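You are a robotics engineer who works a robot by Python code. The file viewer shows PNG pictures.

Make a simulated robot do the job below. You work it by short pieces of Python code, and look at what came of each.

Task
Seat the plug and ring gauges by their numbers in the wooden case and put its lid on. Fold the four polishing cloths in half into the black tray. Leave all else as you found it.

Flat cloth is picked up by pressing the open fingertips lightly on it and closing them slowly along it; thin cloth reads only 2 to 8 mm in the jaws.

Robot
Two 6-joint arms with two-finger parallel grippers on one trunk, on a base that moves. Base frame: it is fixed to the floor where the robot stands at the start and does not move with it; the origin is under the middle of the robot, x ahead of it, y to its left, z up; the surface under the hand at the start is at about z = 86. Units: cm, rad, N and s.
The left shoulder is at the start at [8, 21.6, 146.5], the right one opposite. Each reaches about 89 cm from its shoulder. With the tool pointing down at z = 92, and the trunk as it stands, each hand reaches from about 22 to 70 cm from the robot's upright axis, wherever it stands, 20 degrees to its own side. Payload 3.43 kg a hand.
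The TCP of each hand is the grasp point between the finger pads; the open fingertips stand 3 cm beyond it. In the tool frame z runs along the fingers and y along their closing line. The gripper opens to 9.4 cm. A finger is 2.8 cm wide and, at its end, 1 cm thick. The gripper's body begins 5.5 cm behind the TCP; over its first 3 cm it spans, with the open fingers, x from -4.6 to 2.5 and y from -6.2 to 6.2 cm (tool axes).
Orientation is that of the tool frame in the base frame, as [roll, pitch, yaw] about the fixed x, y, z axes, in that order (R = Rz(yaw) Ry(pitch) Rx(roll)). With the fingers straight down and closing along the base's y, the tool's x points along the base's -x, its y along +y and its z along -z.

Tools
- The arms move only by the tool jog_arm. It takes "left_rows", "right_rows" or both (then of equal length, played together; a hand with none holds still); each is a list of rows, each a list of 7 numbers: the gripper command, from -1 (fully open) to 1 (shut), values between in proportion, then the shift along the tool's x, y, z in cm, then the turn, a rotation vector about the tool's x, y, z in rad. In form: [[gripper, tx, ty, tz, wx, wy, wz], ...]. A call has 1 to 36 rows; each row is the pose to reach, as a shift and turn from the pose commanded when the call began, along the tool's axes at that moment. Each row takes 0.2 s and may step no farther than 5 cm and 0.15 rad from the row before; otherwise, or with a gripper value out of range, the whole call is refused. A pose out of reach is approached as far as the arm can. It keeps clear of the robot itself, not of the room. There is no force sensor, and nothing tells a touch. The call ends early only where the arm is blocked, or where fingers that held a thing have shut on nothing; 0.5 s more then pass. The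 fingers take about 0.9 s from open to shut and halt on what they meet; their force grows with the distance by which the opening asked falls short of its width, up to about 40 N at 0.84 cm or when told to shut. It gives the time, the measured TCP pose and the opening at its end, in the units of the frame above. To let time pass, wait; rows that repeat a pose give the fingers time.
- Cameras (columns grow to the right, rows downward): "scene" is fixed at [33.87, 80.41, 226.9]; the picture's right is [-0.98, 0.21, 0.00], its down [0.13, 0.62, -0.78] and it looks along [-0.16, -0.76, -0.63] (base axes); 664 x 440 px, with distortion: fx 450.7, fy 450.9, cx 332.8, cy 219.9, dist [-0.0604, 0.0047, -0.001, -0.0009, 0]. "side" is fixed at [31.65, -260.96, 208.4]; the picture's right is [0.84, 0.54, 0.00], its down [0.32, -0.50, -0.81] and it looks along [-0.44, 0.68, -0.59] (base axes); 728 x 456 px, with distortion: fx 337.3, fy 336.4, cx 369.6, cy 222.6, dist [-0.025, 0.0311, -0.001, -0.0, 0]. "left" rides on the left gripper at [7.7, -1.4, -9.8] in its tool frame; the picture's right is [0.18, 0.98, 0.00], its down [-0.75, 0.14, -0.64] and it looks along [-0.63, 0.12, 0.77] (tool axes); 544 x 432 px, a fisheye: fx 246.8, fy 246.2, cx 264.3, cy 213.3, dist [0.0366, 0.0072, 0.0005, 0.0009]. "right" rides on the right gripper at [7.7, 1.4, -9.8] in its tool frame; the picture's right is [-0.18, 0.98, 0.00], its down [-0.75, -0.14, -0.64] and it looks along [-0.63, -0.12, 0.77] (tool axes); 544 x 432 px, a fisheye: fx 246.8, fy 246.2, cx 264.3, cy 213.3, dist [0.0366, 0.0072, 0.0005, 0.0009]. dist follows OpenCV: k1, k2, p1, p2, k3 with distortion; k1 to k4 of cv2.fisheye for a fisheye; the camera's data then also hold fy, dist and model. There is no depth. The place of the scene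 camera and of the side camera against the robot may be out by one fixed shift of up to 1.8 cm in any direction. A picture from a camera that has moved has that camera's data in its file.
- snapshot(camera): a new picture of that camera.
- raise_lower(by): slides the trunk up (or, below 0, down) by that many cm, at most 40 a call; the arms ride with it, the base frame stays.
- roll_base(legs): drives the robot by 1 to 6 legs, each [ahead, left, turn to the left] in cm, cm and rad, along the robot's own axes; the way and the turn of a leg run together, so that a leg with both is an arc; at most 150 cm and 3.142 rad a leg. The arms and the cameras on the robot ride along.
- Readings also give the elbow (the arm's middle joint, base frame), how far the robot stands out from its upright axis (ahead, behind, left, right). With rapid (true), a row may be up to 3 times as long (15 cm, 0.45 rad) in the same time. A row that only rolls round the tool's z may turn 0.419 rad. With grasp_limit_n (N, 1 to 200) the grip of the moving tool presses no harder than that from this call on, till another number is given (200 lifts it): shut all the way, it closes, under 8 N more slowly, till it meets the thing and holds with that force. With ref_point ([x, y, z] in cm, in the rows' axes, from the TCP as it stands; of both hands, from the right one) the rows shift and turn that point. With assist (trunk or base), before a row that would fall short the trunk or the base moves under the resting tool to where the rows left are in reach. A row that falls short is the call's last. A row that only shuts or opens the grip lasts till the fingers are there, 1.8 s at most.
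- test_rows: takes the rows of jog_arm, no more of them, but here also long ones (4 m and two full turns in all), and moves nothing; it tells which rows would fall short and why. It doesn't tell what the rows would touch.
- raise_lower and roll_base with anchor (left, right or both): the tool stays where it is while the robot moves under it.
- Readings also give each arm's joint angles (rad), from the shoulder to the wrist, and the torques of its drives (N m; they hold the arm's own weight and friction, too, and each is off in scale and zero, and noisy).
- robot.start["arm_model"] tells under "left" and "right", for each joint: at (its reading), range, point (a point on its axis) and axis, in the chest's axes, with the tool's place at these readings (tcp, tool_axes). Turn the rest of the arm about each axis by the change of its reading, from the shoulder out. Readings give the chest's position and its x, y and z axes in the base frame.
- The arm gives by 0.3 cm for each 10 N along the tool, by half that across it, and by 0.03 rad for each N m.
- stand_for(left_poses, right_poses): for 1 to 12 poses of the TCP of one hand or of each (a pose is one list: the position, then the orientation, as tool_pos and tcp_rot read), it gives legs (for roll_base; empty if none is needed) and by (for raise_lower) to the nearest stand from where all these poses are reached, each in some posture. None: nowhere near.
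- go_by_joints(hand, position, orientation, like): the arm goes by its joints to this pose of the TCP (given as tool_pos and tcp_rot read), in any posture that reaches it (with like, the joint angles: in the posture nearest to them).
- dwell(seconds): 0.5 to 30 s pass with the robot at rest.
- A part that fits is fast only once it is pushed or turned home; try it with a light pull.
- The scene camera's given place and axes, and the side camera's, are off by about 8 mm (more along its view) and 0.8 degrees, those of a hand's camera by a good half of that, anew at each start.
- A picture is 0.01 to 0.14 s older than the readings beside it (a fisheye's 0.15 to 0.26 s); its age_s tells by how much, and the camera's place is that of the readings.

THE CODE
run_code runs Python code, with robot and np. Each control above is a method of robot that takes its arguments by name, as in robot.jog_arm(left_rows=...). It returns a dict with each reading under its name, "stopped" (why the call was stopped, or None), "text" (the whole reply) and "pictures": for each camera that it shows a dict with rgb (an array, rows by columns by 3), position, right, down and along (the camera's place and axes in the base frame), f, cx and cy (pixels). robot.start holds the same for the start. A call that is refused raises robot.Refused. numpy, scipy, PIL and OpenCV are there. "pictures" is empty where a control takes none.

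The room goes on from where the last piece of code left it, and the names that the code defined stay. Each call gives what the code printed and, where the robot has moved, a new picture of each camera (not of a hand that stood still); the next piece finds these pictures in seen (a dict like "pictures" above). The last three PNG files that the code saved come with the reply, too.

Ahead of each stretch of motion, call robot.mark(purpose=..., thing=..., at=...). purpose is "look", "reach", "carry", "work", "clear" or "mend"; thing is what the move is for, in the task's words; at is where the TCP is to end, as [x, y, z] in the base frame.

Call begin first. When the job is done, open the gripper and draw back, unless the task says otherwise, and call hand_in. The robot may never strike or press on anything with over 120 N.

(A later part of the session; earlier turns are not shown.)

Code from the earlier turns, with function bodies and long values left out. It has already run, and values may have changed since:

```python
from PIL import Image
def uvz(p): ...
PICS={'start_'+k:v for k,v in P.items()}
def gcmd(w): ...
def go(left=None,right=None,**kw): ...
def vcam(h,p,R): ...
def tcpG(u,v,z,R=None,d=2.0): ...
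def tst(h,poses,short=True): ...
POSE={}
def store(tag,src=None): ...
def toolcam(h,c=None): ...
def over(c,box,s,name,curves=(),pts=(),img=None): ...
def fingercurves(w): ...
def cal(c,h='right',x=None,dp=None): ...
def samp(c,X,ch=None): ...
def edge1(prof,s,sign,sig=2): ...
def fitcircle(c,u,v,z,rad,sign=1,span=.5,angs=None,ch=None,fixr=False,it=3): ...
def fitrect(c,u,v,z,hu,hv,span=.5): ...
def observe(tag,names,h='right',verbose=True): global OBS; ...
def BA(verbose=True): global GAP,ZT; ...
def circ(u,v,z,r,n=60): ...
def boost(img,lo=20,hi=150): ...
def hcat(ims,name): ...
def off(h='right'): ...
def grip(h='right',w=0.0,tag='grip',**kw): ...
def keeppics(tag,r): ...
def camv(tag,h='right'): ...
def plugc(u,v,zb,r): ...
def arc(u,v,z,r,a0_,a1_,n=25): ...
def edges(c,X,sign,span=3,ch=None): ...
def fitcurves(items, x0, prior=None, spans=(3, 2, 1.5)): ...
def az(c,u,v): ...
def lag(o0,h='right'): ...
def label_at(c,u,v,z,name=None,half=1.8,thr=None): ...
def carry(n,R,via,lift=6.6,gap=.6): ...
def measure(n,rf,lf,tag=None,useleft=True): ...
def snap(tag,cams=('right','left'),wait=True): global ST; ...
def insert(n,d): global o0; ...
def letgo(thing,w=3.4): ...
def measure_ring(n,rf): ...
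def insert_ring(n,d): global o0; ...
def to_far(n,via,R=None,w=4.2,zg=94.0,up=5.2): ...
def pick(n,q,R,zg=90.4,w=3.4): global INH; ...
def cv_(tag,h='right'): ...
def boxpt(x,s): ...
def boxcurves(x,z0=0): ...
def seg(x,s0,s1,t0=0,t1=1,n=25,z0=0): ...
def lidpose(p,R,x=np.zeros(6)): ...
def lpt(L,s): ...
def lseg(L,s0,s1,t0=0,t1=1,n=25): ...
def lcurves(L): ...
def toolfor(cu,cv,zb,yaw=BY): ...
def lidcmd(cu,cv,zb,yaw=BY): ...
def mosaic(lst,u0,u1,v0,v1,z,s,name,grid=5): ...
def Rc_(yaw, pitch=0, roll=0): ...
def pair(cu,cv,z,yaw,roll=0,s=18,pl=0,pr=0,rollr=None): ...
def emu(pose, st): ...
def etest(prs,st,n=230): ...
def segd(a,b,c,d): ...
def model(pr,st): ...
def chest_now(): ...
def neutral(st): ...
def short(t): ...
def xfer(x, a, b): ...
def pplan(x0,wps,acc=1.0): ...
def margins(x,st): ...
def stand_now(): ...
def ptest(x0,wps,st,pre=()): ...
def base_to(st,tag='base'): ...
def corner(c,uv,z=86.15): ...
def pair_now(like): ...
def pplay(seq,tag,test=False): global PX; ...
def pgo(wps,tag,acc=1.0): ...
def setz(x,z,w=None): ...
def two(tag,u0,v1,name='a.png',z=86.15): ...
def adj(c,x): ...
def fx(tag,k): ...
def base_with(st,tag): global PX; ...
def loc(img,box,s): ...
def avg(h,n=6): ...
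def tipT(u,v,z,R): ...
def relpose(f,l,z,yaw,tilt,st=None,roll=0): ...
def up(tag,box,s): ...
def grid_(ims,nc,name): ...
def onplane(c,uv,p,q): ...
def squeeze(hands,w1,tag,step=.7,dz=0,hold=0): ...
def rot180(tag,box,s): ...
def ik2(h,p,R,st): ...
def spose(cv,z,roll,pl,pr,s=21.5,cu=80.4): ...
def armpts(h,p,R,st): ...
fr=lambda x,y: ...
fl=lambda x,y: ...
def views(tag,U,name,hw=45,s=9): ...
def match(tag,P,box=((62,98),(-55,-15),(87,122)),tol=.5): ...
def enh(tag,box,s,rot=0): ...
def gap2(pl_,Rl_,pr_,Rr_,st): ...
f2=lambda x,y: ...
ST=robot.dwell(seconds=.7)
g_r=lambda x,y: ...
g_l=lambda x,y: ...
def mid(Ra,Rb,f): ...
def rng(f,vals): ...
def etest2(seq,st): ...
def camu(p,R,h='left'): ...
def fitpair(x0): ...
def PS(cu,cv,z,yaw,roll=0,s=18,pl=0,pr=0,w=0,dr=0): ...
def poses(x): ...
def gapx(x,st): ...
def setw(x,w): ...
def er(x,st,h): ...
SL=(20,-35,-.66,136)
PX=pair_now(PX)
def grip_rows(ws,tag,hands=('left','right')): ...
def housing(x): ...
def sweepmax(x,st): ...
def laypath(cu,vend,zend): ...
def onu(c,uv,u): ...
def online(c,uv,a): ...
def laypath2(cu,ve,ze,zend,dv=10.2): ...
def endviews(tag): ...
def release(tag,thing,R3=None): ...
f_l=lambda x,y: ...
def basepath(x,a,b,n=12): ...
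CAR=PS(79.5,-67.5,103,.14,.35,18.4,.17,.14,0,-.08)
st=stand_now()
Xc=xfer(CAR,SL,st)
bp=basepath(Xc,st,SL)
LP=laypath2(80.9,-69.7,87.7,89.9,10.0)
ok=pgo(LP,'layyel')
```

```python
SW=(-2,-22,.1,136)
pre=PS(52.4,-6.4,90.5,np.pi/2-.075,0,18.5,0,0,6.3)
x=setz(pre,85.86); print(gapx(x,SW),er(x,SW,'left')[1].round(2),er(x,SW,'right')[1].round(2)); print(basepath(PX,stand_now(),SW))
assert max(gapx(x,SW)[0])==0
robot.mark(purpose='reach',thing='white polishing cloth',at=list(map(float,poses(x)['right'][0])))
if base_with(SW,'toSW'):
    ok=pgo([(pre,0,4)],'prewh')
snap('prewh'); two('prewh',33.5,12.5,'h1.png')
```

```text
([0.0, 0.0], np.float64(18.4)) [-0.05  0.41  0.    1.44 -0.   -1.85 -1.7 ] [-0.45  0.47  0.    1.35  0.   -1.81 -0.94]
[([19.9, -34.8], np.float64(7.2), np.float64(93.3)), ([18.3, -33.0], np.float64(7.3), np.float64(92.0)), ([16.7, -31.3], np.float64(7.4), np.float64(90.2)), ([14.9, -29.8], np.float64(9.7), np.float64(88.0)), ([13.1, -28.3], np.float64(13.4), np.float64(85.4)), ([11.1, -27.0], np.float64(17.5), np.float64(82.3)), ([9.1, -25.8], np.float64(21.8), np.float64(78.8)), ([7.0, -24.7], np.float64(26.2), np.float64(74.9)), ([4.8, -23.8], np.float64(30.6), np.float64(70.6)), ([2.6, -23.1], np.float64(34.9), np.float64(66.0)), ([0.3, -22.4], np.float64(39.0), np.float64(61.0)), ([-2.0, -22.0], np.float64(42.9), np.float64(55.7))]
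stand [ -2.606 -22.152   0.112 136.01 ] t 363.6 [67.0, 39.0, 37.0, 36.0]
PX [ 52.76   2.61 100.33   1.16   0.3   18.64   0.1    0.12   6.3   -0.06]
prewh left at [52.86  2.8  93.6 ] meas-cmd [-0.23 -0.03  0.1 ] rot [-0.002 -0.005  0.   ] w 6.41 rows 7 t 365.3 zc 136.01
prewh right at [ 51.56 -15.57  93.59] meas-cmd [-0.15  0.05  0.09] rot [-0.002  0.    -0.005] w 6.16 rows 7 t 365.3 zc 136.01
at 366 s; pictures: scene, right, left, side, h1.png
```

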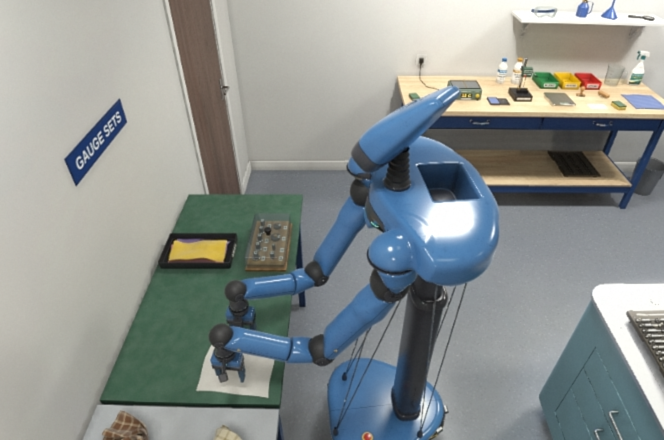

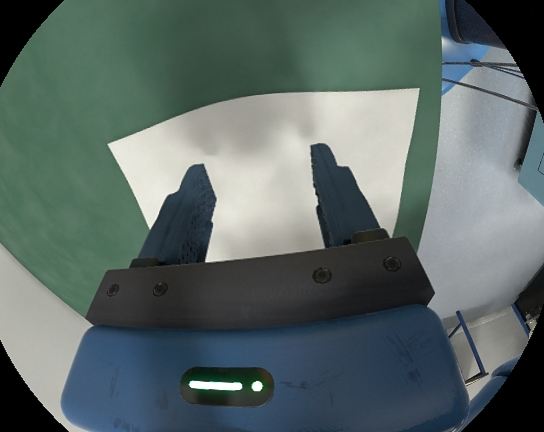

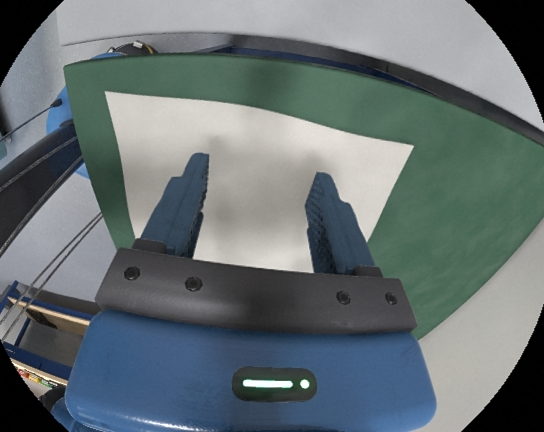

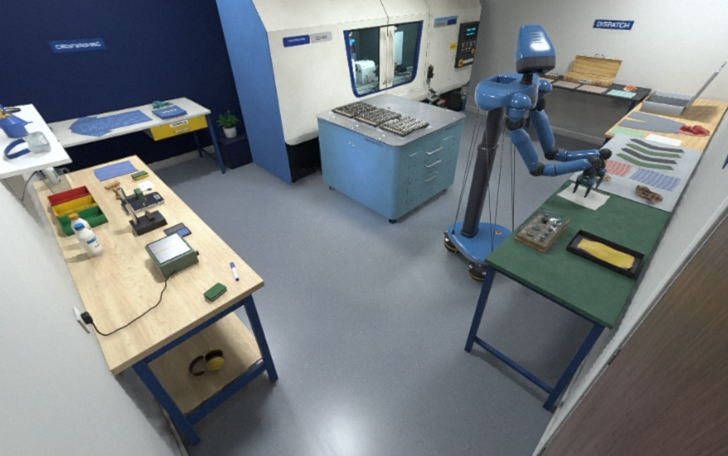

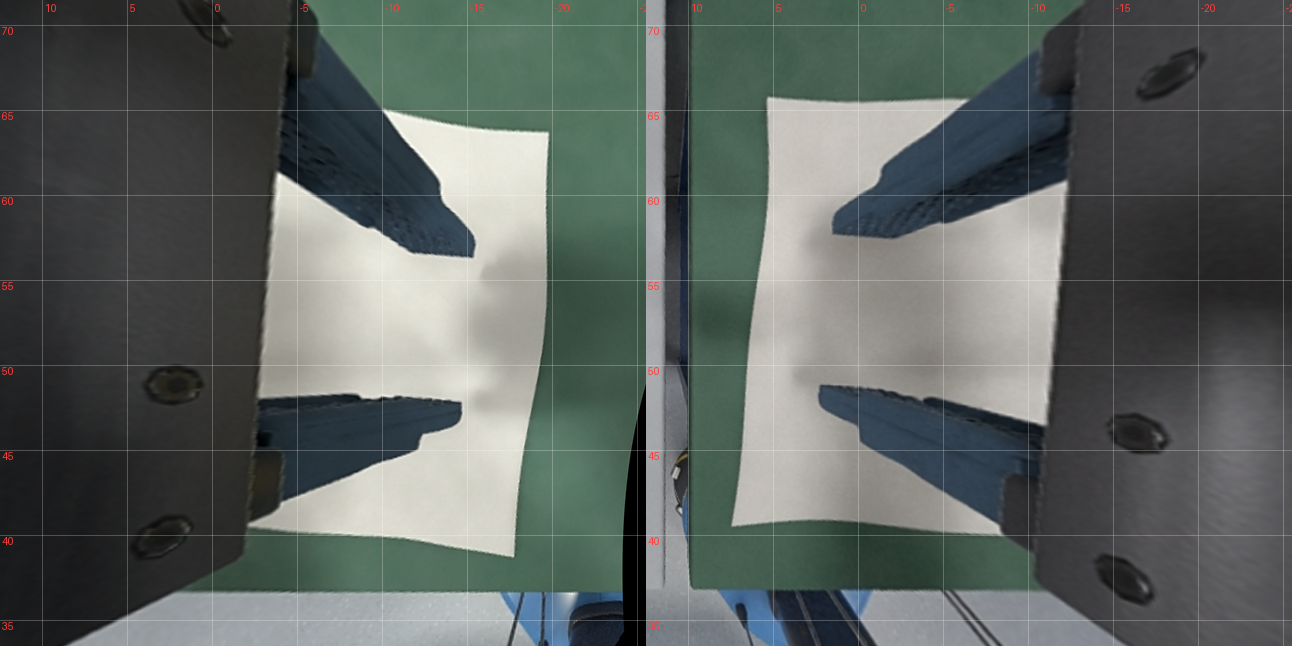

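```python
o=(off('left')+off('right'))/2; print(o)
pin=PS(52.32-o[0],-6.42-o[1],85.86-o[2],np.pi/2-.083,0,18.5,0,0,6.3)
robot.mark(purpose='reach',thing='white polishing cloth',at=list(map(float,poses(pin)['right'][0])))
ok=pgo([(setz(pin,87),1,3),(pin,0,1.5)],'dwh')
robot.mark(purpose='work',thing='white polishing cloth',at=list(map(float,poses(pin)['right'][0])))
grip_rows([5.55,4.8,4.05,3.3,2.55,1.8,0],'shutwh')
snap('pinwh'); two('pinwh',33.5,12.5,'h1.png')
grid_([up('pinwh_'+h,(170,90,370,240),4) for h in ('right','left')],2,'h2.png')
```

```text
[-0.19290394  0.08236309  0.12      ]
dwh left at [53.07  2.74 89.15] meas-cmd [-0.21  0.02  0.41] rot [ 0.004 -0.003 -0.003] w 6.07 rows 4 t 367.4 zc 136.01
dwh right at [ 51.58 -15.66  89.15] meas-cmd [-0.17  0.06  0.41] rot [-0.002 -0.001  0.003] w 6.16 rows 4 t 367.4 zc 136.01
shutwh left at [53.04  2.71 89.15] meas-cmd [-0.23 -0.    0.4 ] rot [ 0.002 -0.004 -0.003] w 0.25 rows 7 t 371.0 zc 136.01
shutwh right at [ 51.45 -15.66  89.14] meas-cmd [-0.29  0.06  0.39] rot [-0.002  0.     0.003] w 0.25 rows 7 t 371.0 zc 136.01
at 372 s; pictures: scene, right, left, side, h1.png, h2.png
```

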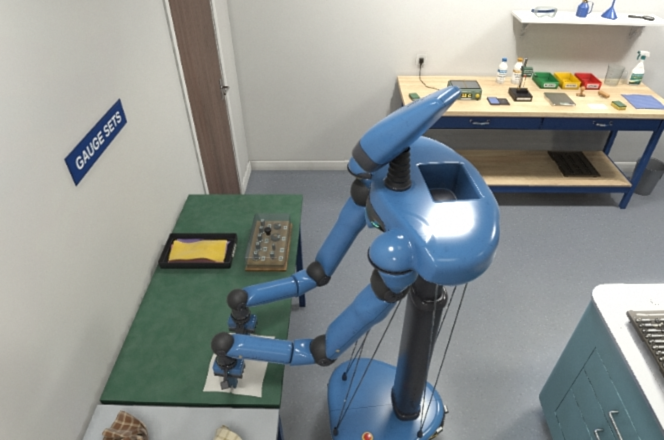

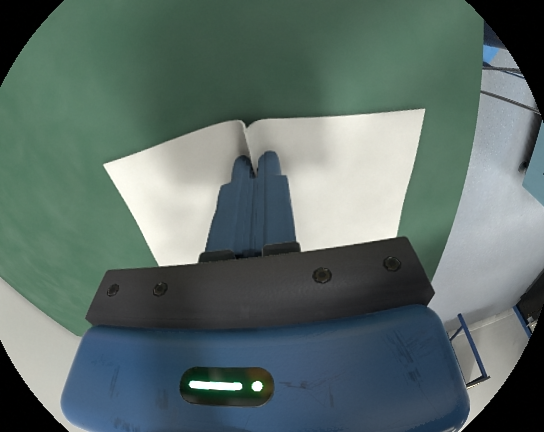

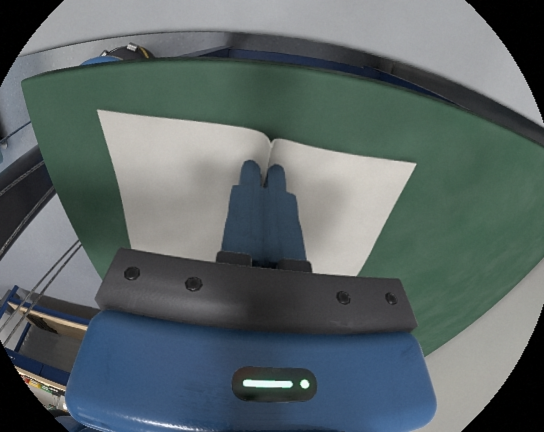

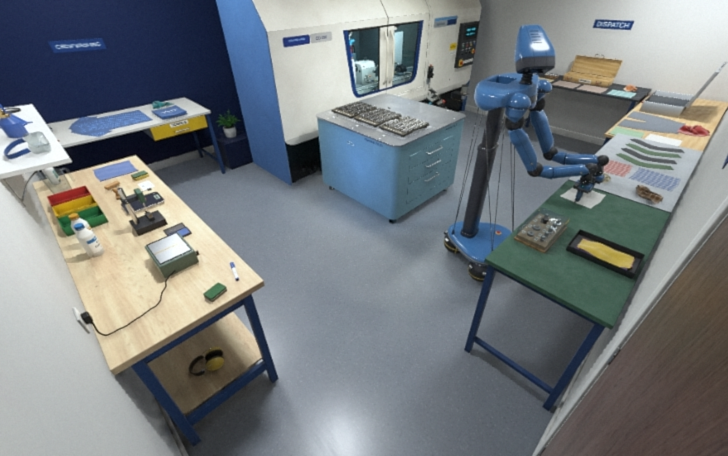

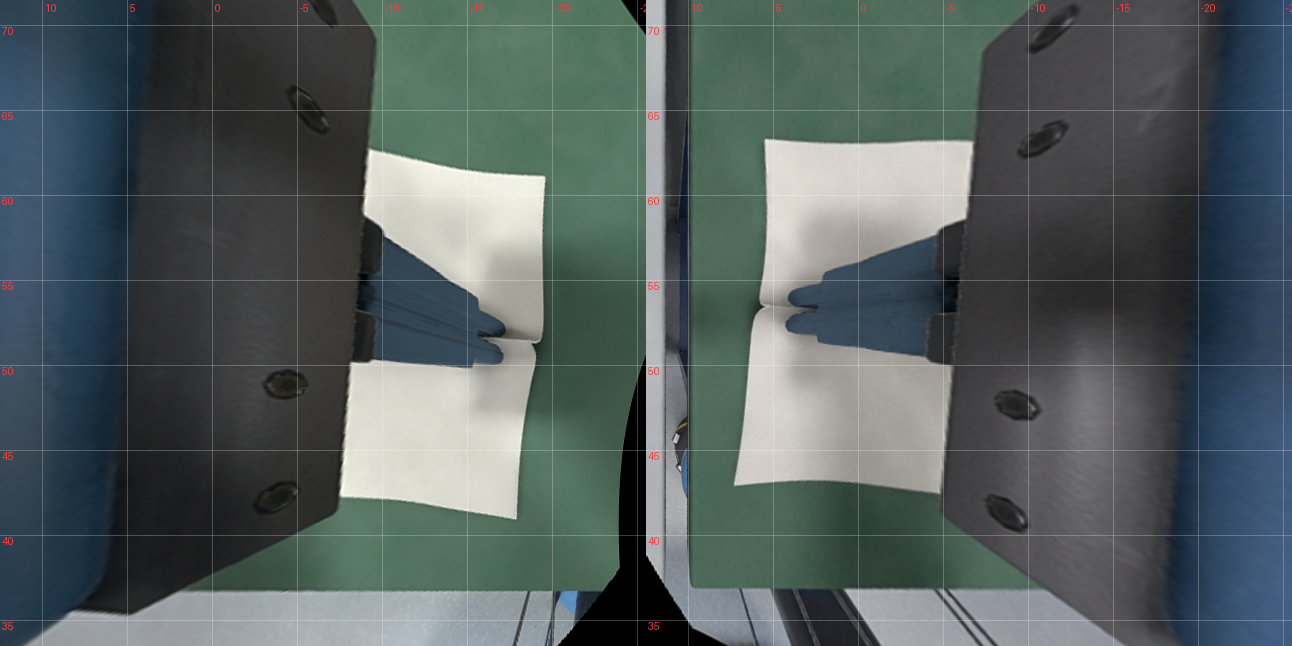

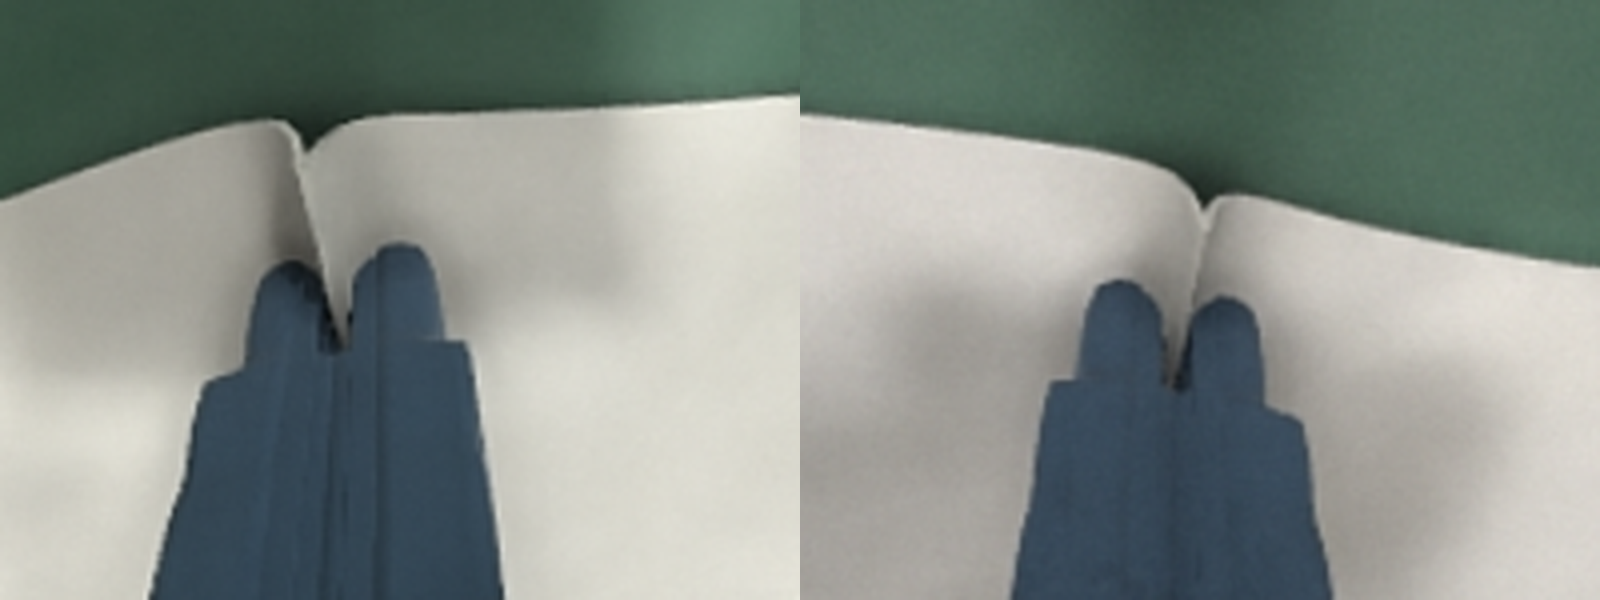

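```python
CAR=PS(79.5,-67.5,103.5,.14,.35,18.4,.17,.14,0,-.08); st=stand_now(); Xc=xfer(CAR,SL,st)
print(st,Xc.round(2))
bp=basepath(Xc,st,SL)
for b in bp: print(b)
wps=[(PS(52.6,-6.4,95,np.pi/2-.11,.08,18.4,.02,.02,0,0),5,3),(Xc,0,4)]
seq=pplan(PX,wps); print(len(seq),short(pplay(seq,'',True)['text']))
snap('pre_wh',('right','left','scene','side'),wait=False)
views('pre_wh') if False else None
grid_([Image.fromarray(PICS['pre_wh_'+k]['rgb']).resize((664,480)) for k in ('right','left','scene','side')],2,'a.png')
```

```text
(np.float64(-3.0875303267985252), np.float64(-22.102166330047815), np.float64(0.11132129996464514), np.float64(136.01)) [ 62.23  -3.93 103.51   0.91   0.35  18.4    0.17   0.14   0.    -0.08]
([-3.1, -22.1], np.float64(38.5), np.float64(67.7))
([-0.7, -22.5], np.float64(34.0), np.float64(72.6))
([1.7, -23.1], np.float64(29.4), np.float64(77.2))
([4.1, -23.8], np.float64(24.9), np.float64(81.3))
([6.4, -24.7], np.float64(20.5), np.float64(85.0))
([8.6, -25.7], np.float64(16.4), np.float64(88.3))
([10.8, -26.9], np.float64(12.7), np.float64(91.1))
([12.8, -28.3], np.float64(10.3), np.float64(93.4))
([14.8, -29.8], np.float64(9.8), np.float64(95.2))
([16.7, -31.4], np.float64(9.8), np.float64(96.4))
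([18.4, -33.1], np.float64(9.5), np.float64(97.2))
([20.0, -35.0], np.float64(8.8), np.float64(97.5))
11 ok
at 372 s; pictures: scene, side, a.png
```

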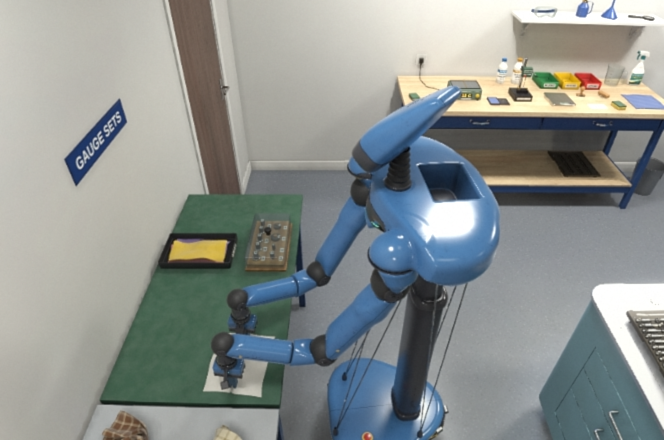

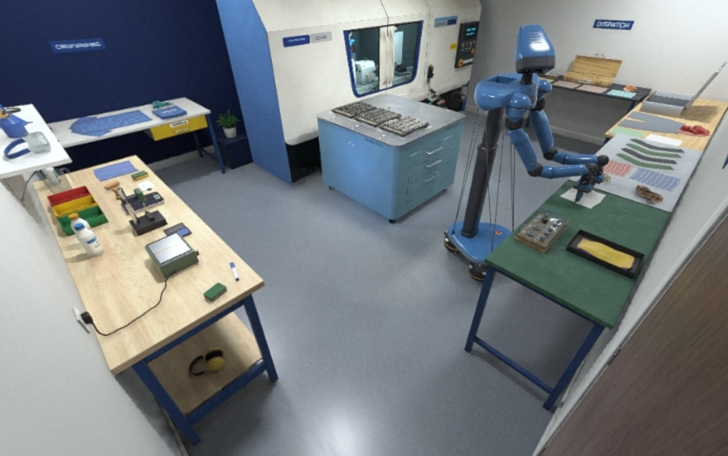

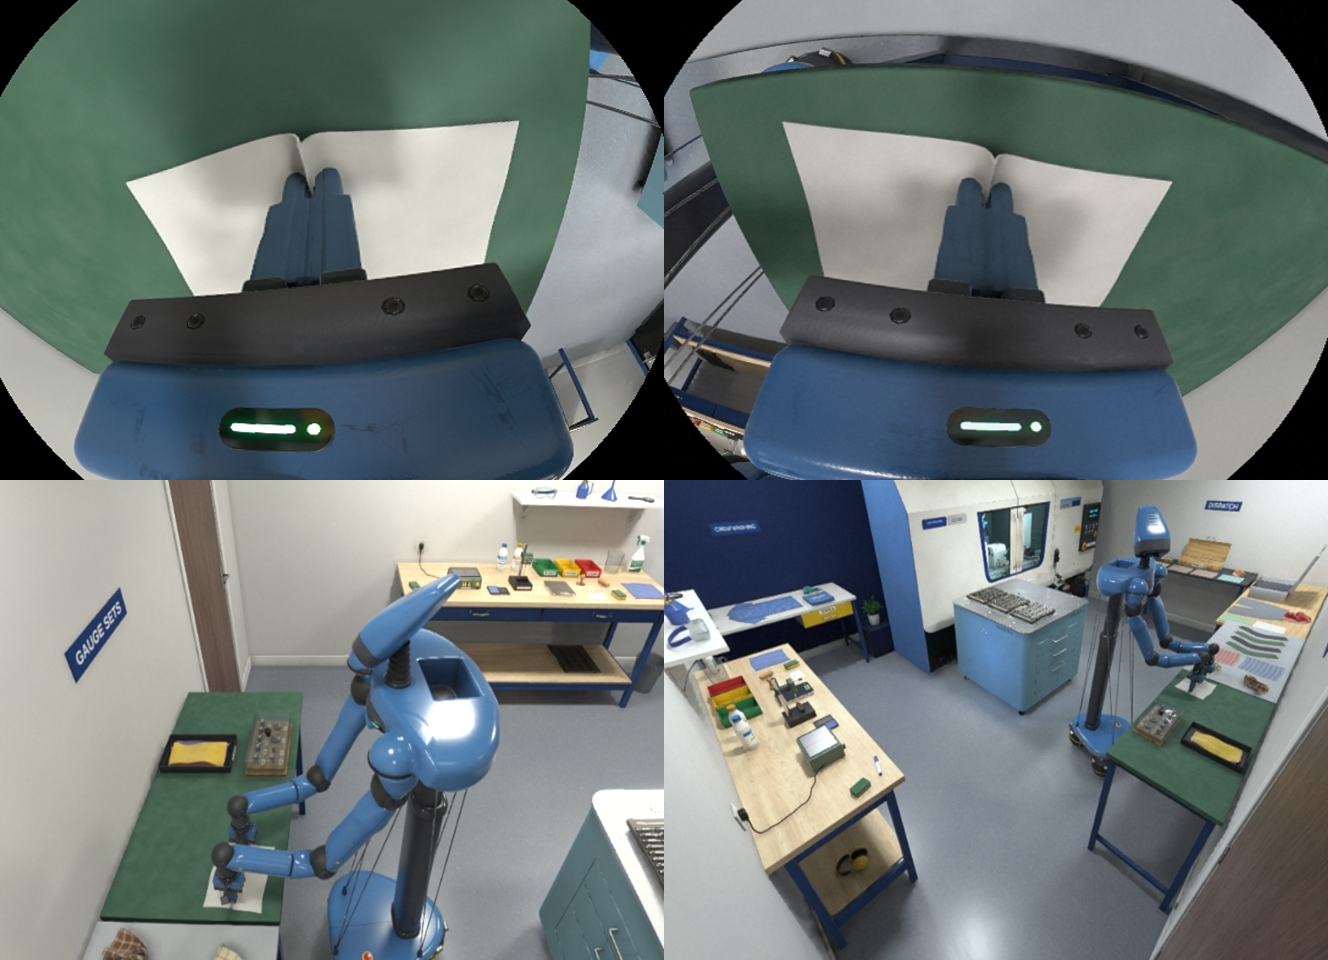

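```python
robot.mark(purpose='carry',thing='white polishing cloth',at=list(map(float,poses(CAR)['right'][0])))
ok=pgo(wps,'liftwh'); print(ok,ST['left_width'],ST['right_width'])
if ok and ST['left_width']>.1 and ST['right_width']>.1:
    print(base_with(SL,'toSL'))
    snap('hangwh',('right','left','scene','side'))
    print(stand_now(),ST['left_width'],ST['right_width'])
    endviews('hangwh')
```

```text
liftwh left at [ 66.51   3.57 106.42] meas-cmd [-0.24  0.01  0.13] rot [-0.001 -0.003  0.001] w 0.25 rows 11 t 374.1 zc 136.01
liftwh right at [ 55.52 -10.98 106.49] meas-cmd [-0.19  0.06  0.12] rot [-0.    -0.002 -0.001] w 0.25 rows 11 t 374.1 zc 136.01
True 0.25 0.25
stand [ 19.749 -34.781  -0.646 136.01 ] t 377.5 [75.0, 40.0, 37.0, 38.0]
PX [ 79.43 -66.19 103.72   0.15   0.35  18.35   0.17   0.14   0.    -0.08]
True
(np.float64(19.789503611981022), np.float64(-34.87476661988421), np.float64(-0.6457208200218729), np.float64(136.01)) 0.25 0.25
at 379 s; pictures: scene, right, left, side, h1.png, h2.png
```

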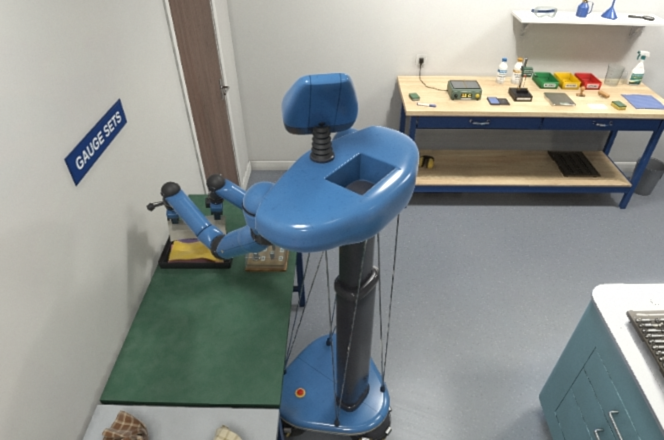

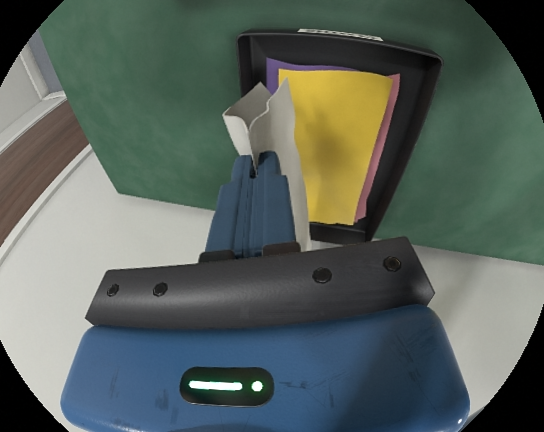

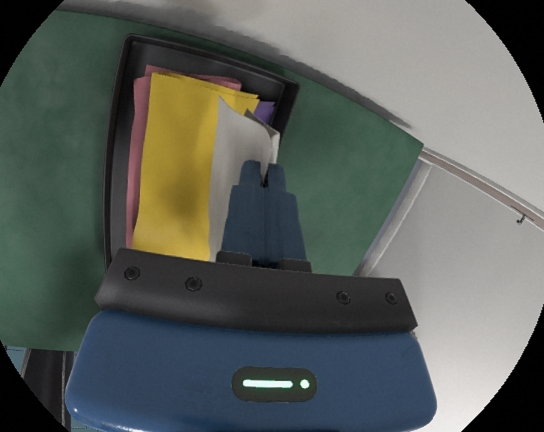

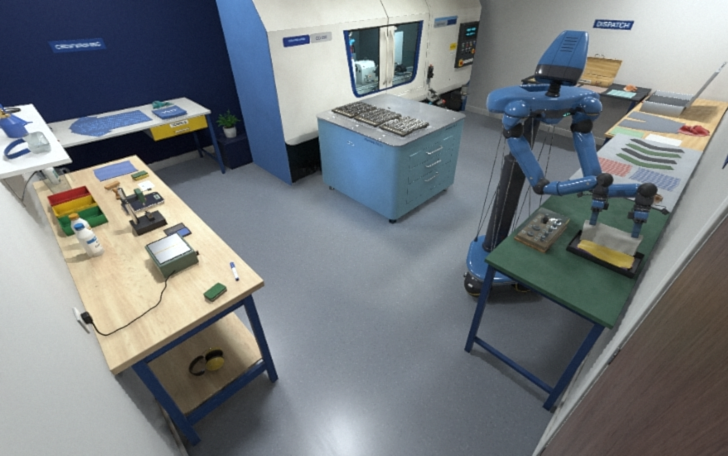

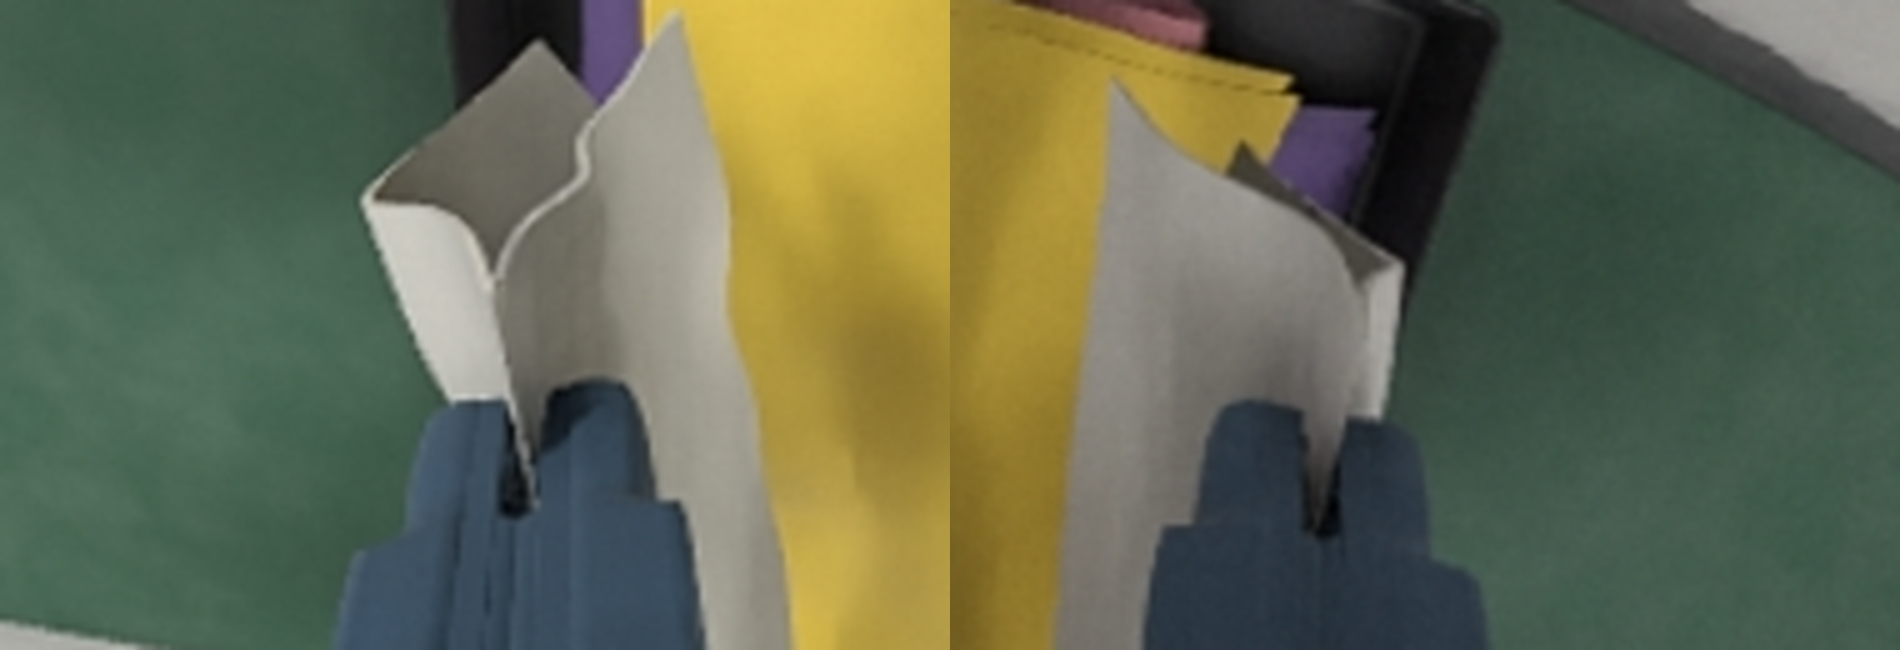

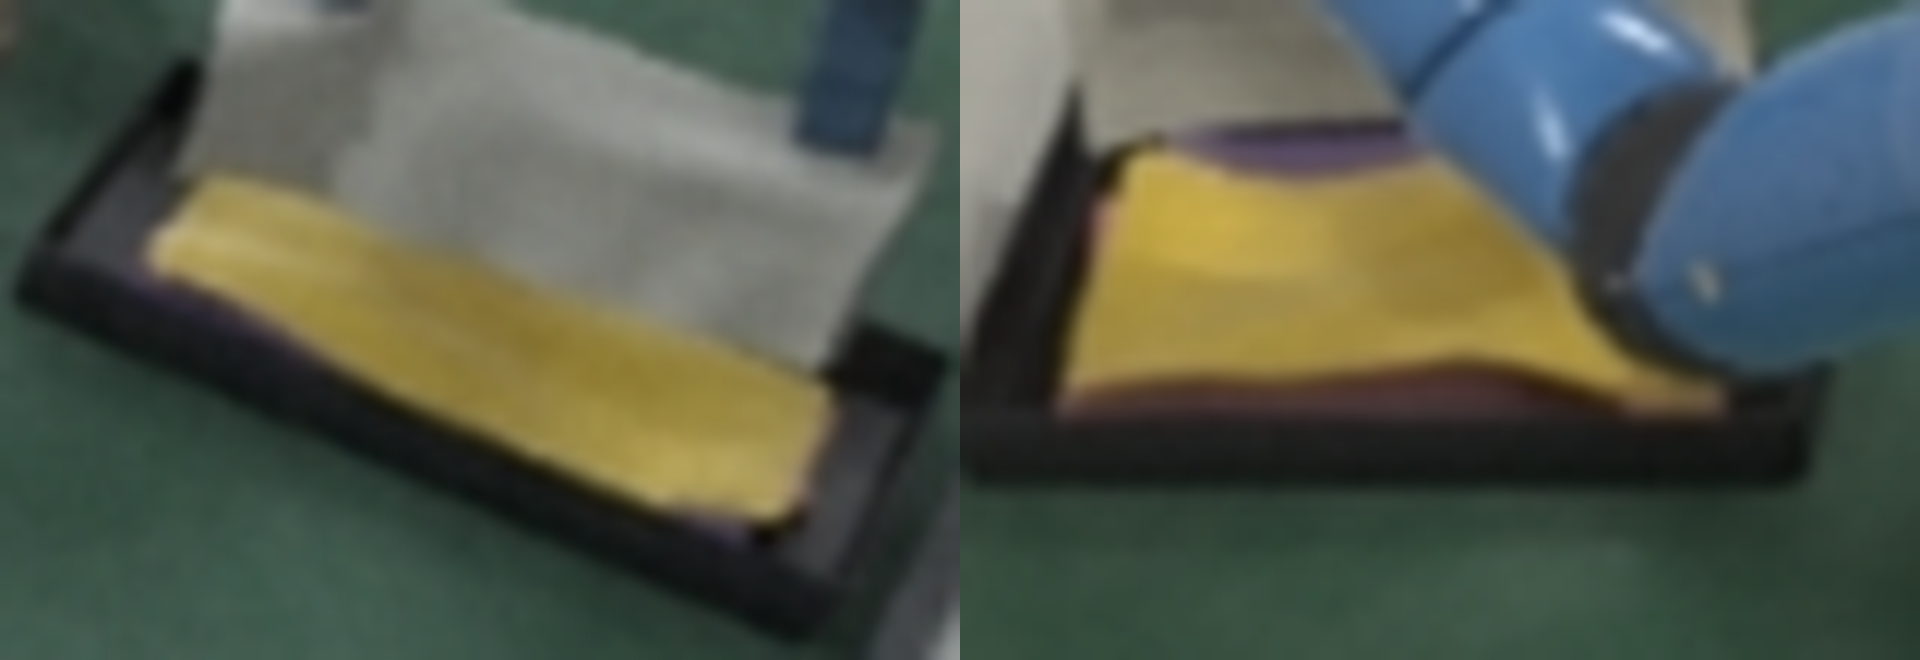

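```python
grid_([up('caryel_right',(180,50,340,190),4),up('caryel_left',(180,70,340,210),4),up('hangwh_right',(180,50,340,190),4),up('hangwh_left',(180,70,340,210),4)],2,'a.png')
for t in ('caryel','hangwh'):
    print(t,{h:(uvz(POSE[t][h][0]).round(1)) for h in ('left','right')})
# corners in h1: right cam
def R(px,py): return (150+px/5-.5+.1,75+py/5-.5+.1)
def L(px,py): return (190+(px-950)/5-.4,80+py/5-.4)
cr=cv_('hangwh','right'); cl=cv_('hangwh','left')
for nm,p in (('R outer',R(540,40)),('R inner',R(678,12)),('R kink',R(368,200)),('R ridge',R(495,285))):
    print(nm,[onu(cr,p,u).round(1) for u in (66,67,68)])
for nm,p in (('L outer',L(1243,143)),('L inner',L(1113,78)),('L kink',L(1400,265))):
    print(nm,[onu(cl,p,u).round(1) for u in (91,92,93)])
grid_([up('hangwh_side',(565,205,665,280),10),up('hangwh_scene',(150,200,250,275),10)],2,'b.png')
```

```text
caryel {'left': array([ 88.1, -64.3, 105.7]), 'right': array([ 70.1, -67.2, 105.8])}
hangwh {'left': array([ 87.9, -63.9, 106.5]), 'right': array([ 69.9, -66.9, 106.5])}
R outer [array([ 66. , -68.5, 100.2]), array([ 67. , -69.3,  97.6]), array([ 68., -70.,  95.])]
R inner [array([ 66. , -67.1,  98.9]), array([ 67. , -67.5,  96. ]), array([ 68. , -68. ,  93.2])]
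R kink [array([ 66. , -69. , 104.6]), array([ 67. , -69.9, 102.8]), array([ 68. , -70.7, 101. ])]
R ridge [array([ 66. , -67.4, 105.9]), array([ 67. , -67.9, 104.3]), array([ 68. , -68.4, 102.8])]
L outer [array([ 91. , -74.4,  72.4]), array([ 92. , -67.9,  89.5]), array([ 93. , -61.5, 106.5])]
L inner [array([ 91. , -76. ,  44.5]), array([ 92. , -69. ,  72.3]), array([ 93. , -61.9, 100.2])]
L kink [array([ 91. , -69.4,  95.6]), array([ 92. , -64.9, 103.7]), array([ 93. , -60.4, 111.8])]
at 379 s; pictures: a.png, b.png
```

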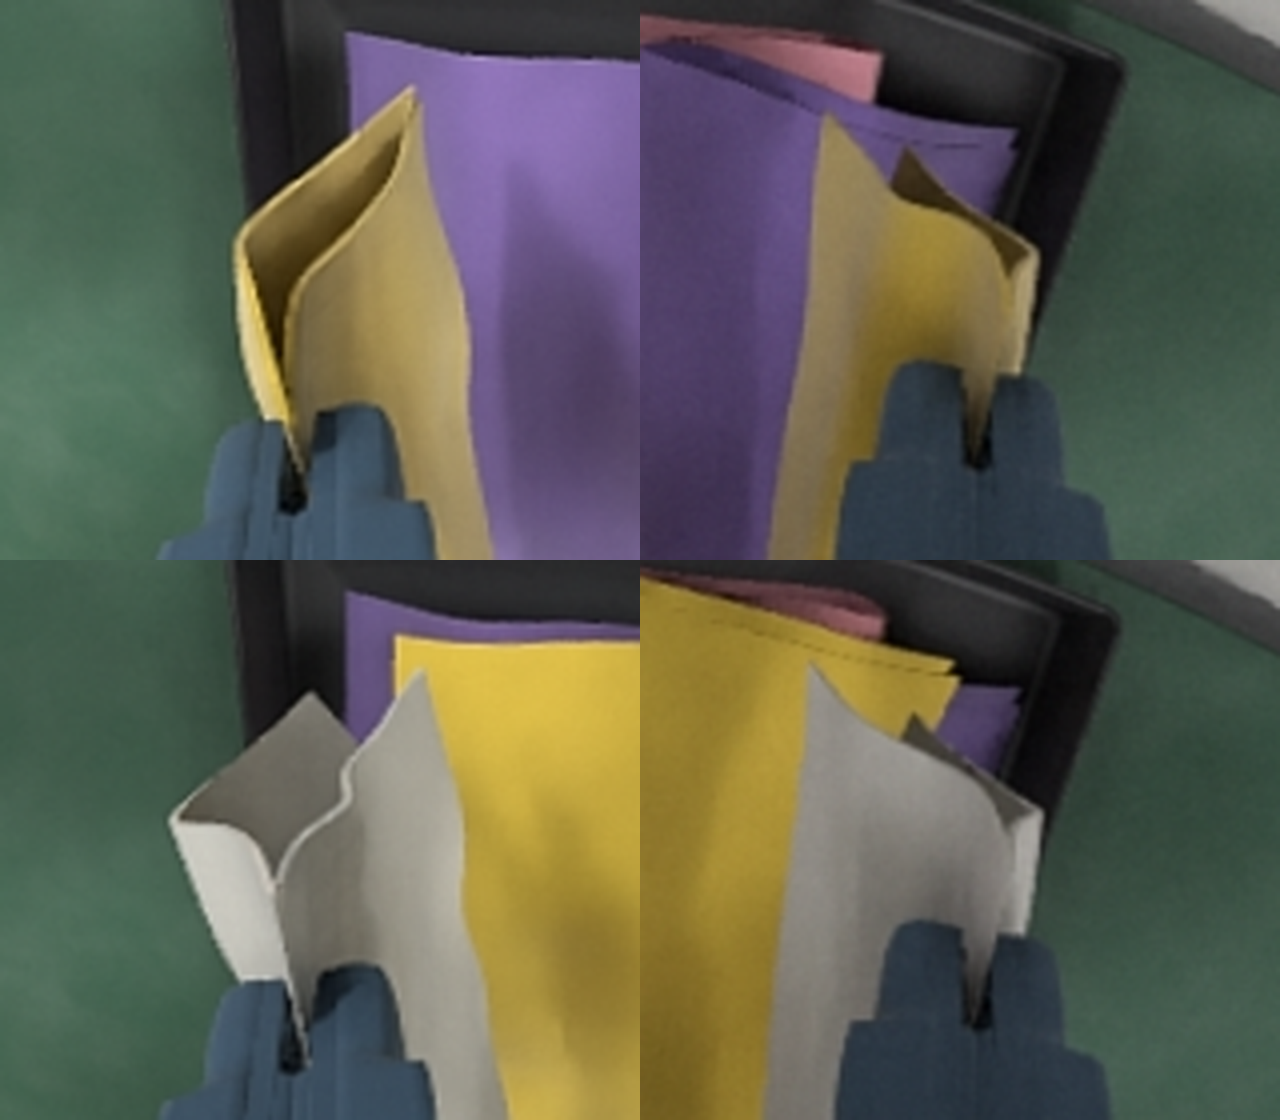

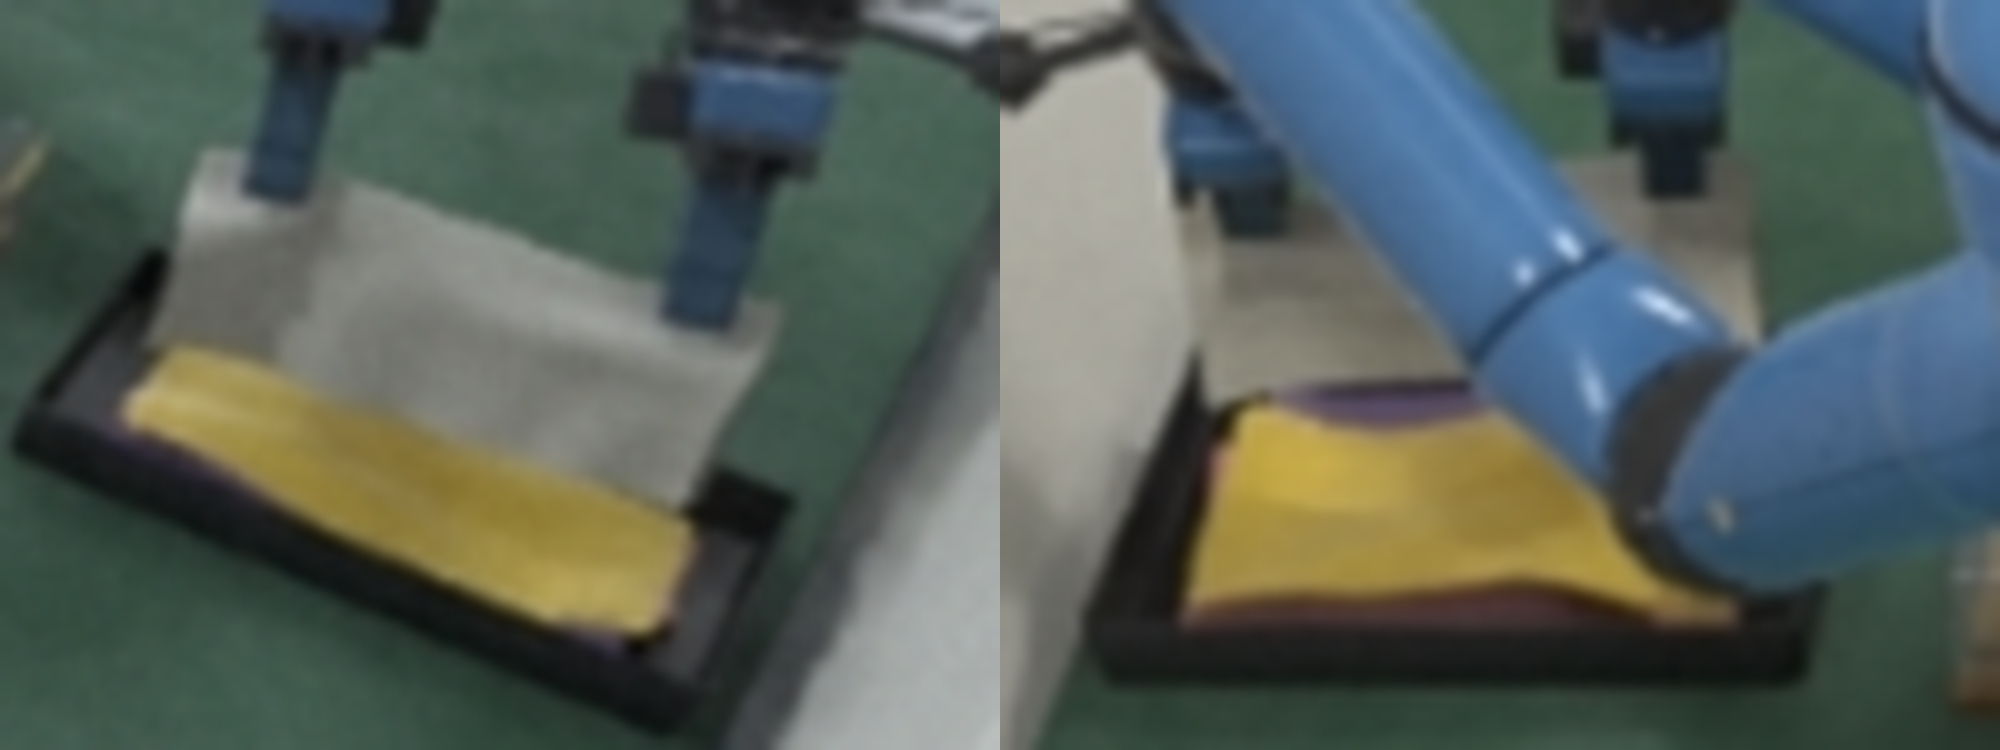

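```python
for t in ('caryel','layyel'):
    print(t,{h:(uvz(POSE[t][h][0]+POSE[t][h][1]@np.array([0,0,3])).round(1)) for h in ('left','right')})
print([ (w[0].round(2).tolist()) for w in LP])
LPw=laypath2(80.9,-68.3,88.5,90.5,10.0)
seq=pplan(PX,LPw); print(len(seq),short(pplay(seq,'',True)['text']),max(housing(y)[0] for y in seq))
st=stand_now()
print([gapx(x,st) for x in seq[::3]])
two('hangwh',61,-45,'h3.png',z=88.5)
grid_([up('layyel_right',(150,75,340,205),5),up('layyel_left',(190,80,380,210),5)],2,'a.png')
```

```text
caryel {'left': array([ 88.7, -65.2, 102.9]), 'right': array([ 70.6, -67.9, 103. ])}
layyel {'left': array([ 90.2, -59.7,  89.8]), 'right': array([ 71.8, -59.7,  89.8])}
[[80.9, -69.4, 98.6, 0.0, 0.35, 18.4, 0.15, 0.06, 0.0, -0.08], [80.9, -67.4, 97.0, 0.0, 0.42, 18.4, 0.15, 0.05, 0.0, -0.1], [80.9, -63.5, 94.6, 0.0, 0.56, 18.4, 0.15, 0.07, 0.0, -0.15], [80.9, -60.8, 91.3, 0.0, 0.72, 18.4, 0.15, 0.1, 0.0, -0.2], [80.9, -59.7, 89.9, 0.0, 0.78, 18.4, 0.15, 0.12, 0.0, -0.22]]
13 ok 100.56301389359096
[([0.0, 0.0], np.float64(14.2)), ([0.0, 0.0], np.float64(11.8)), ([0.0, 0.0], np.float64(11.7)), ([0.0, 0.0], np.float64(11.6)), ([0.0, 0.0], np.float64(11.2))]
at 379 s; pictures: scene, side, h3.png, a.png
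```

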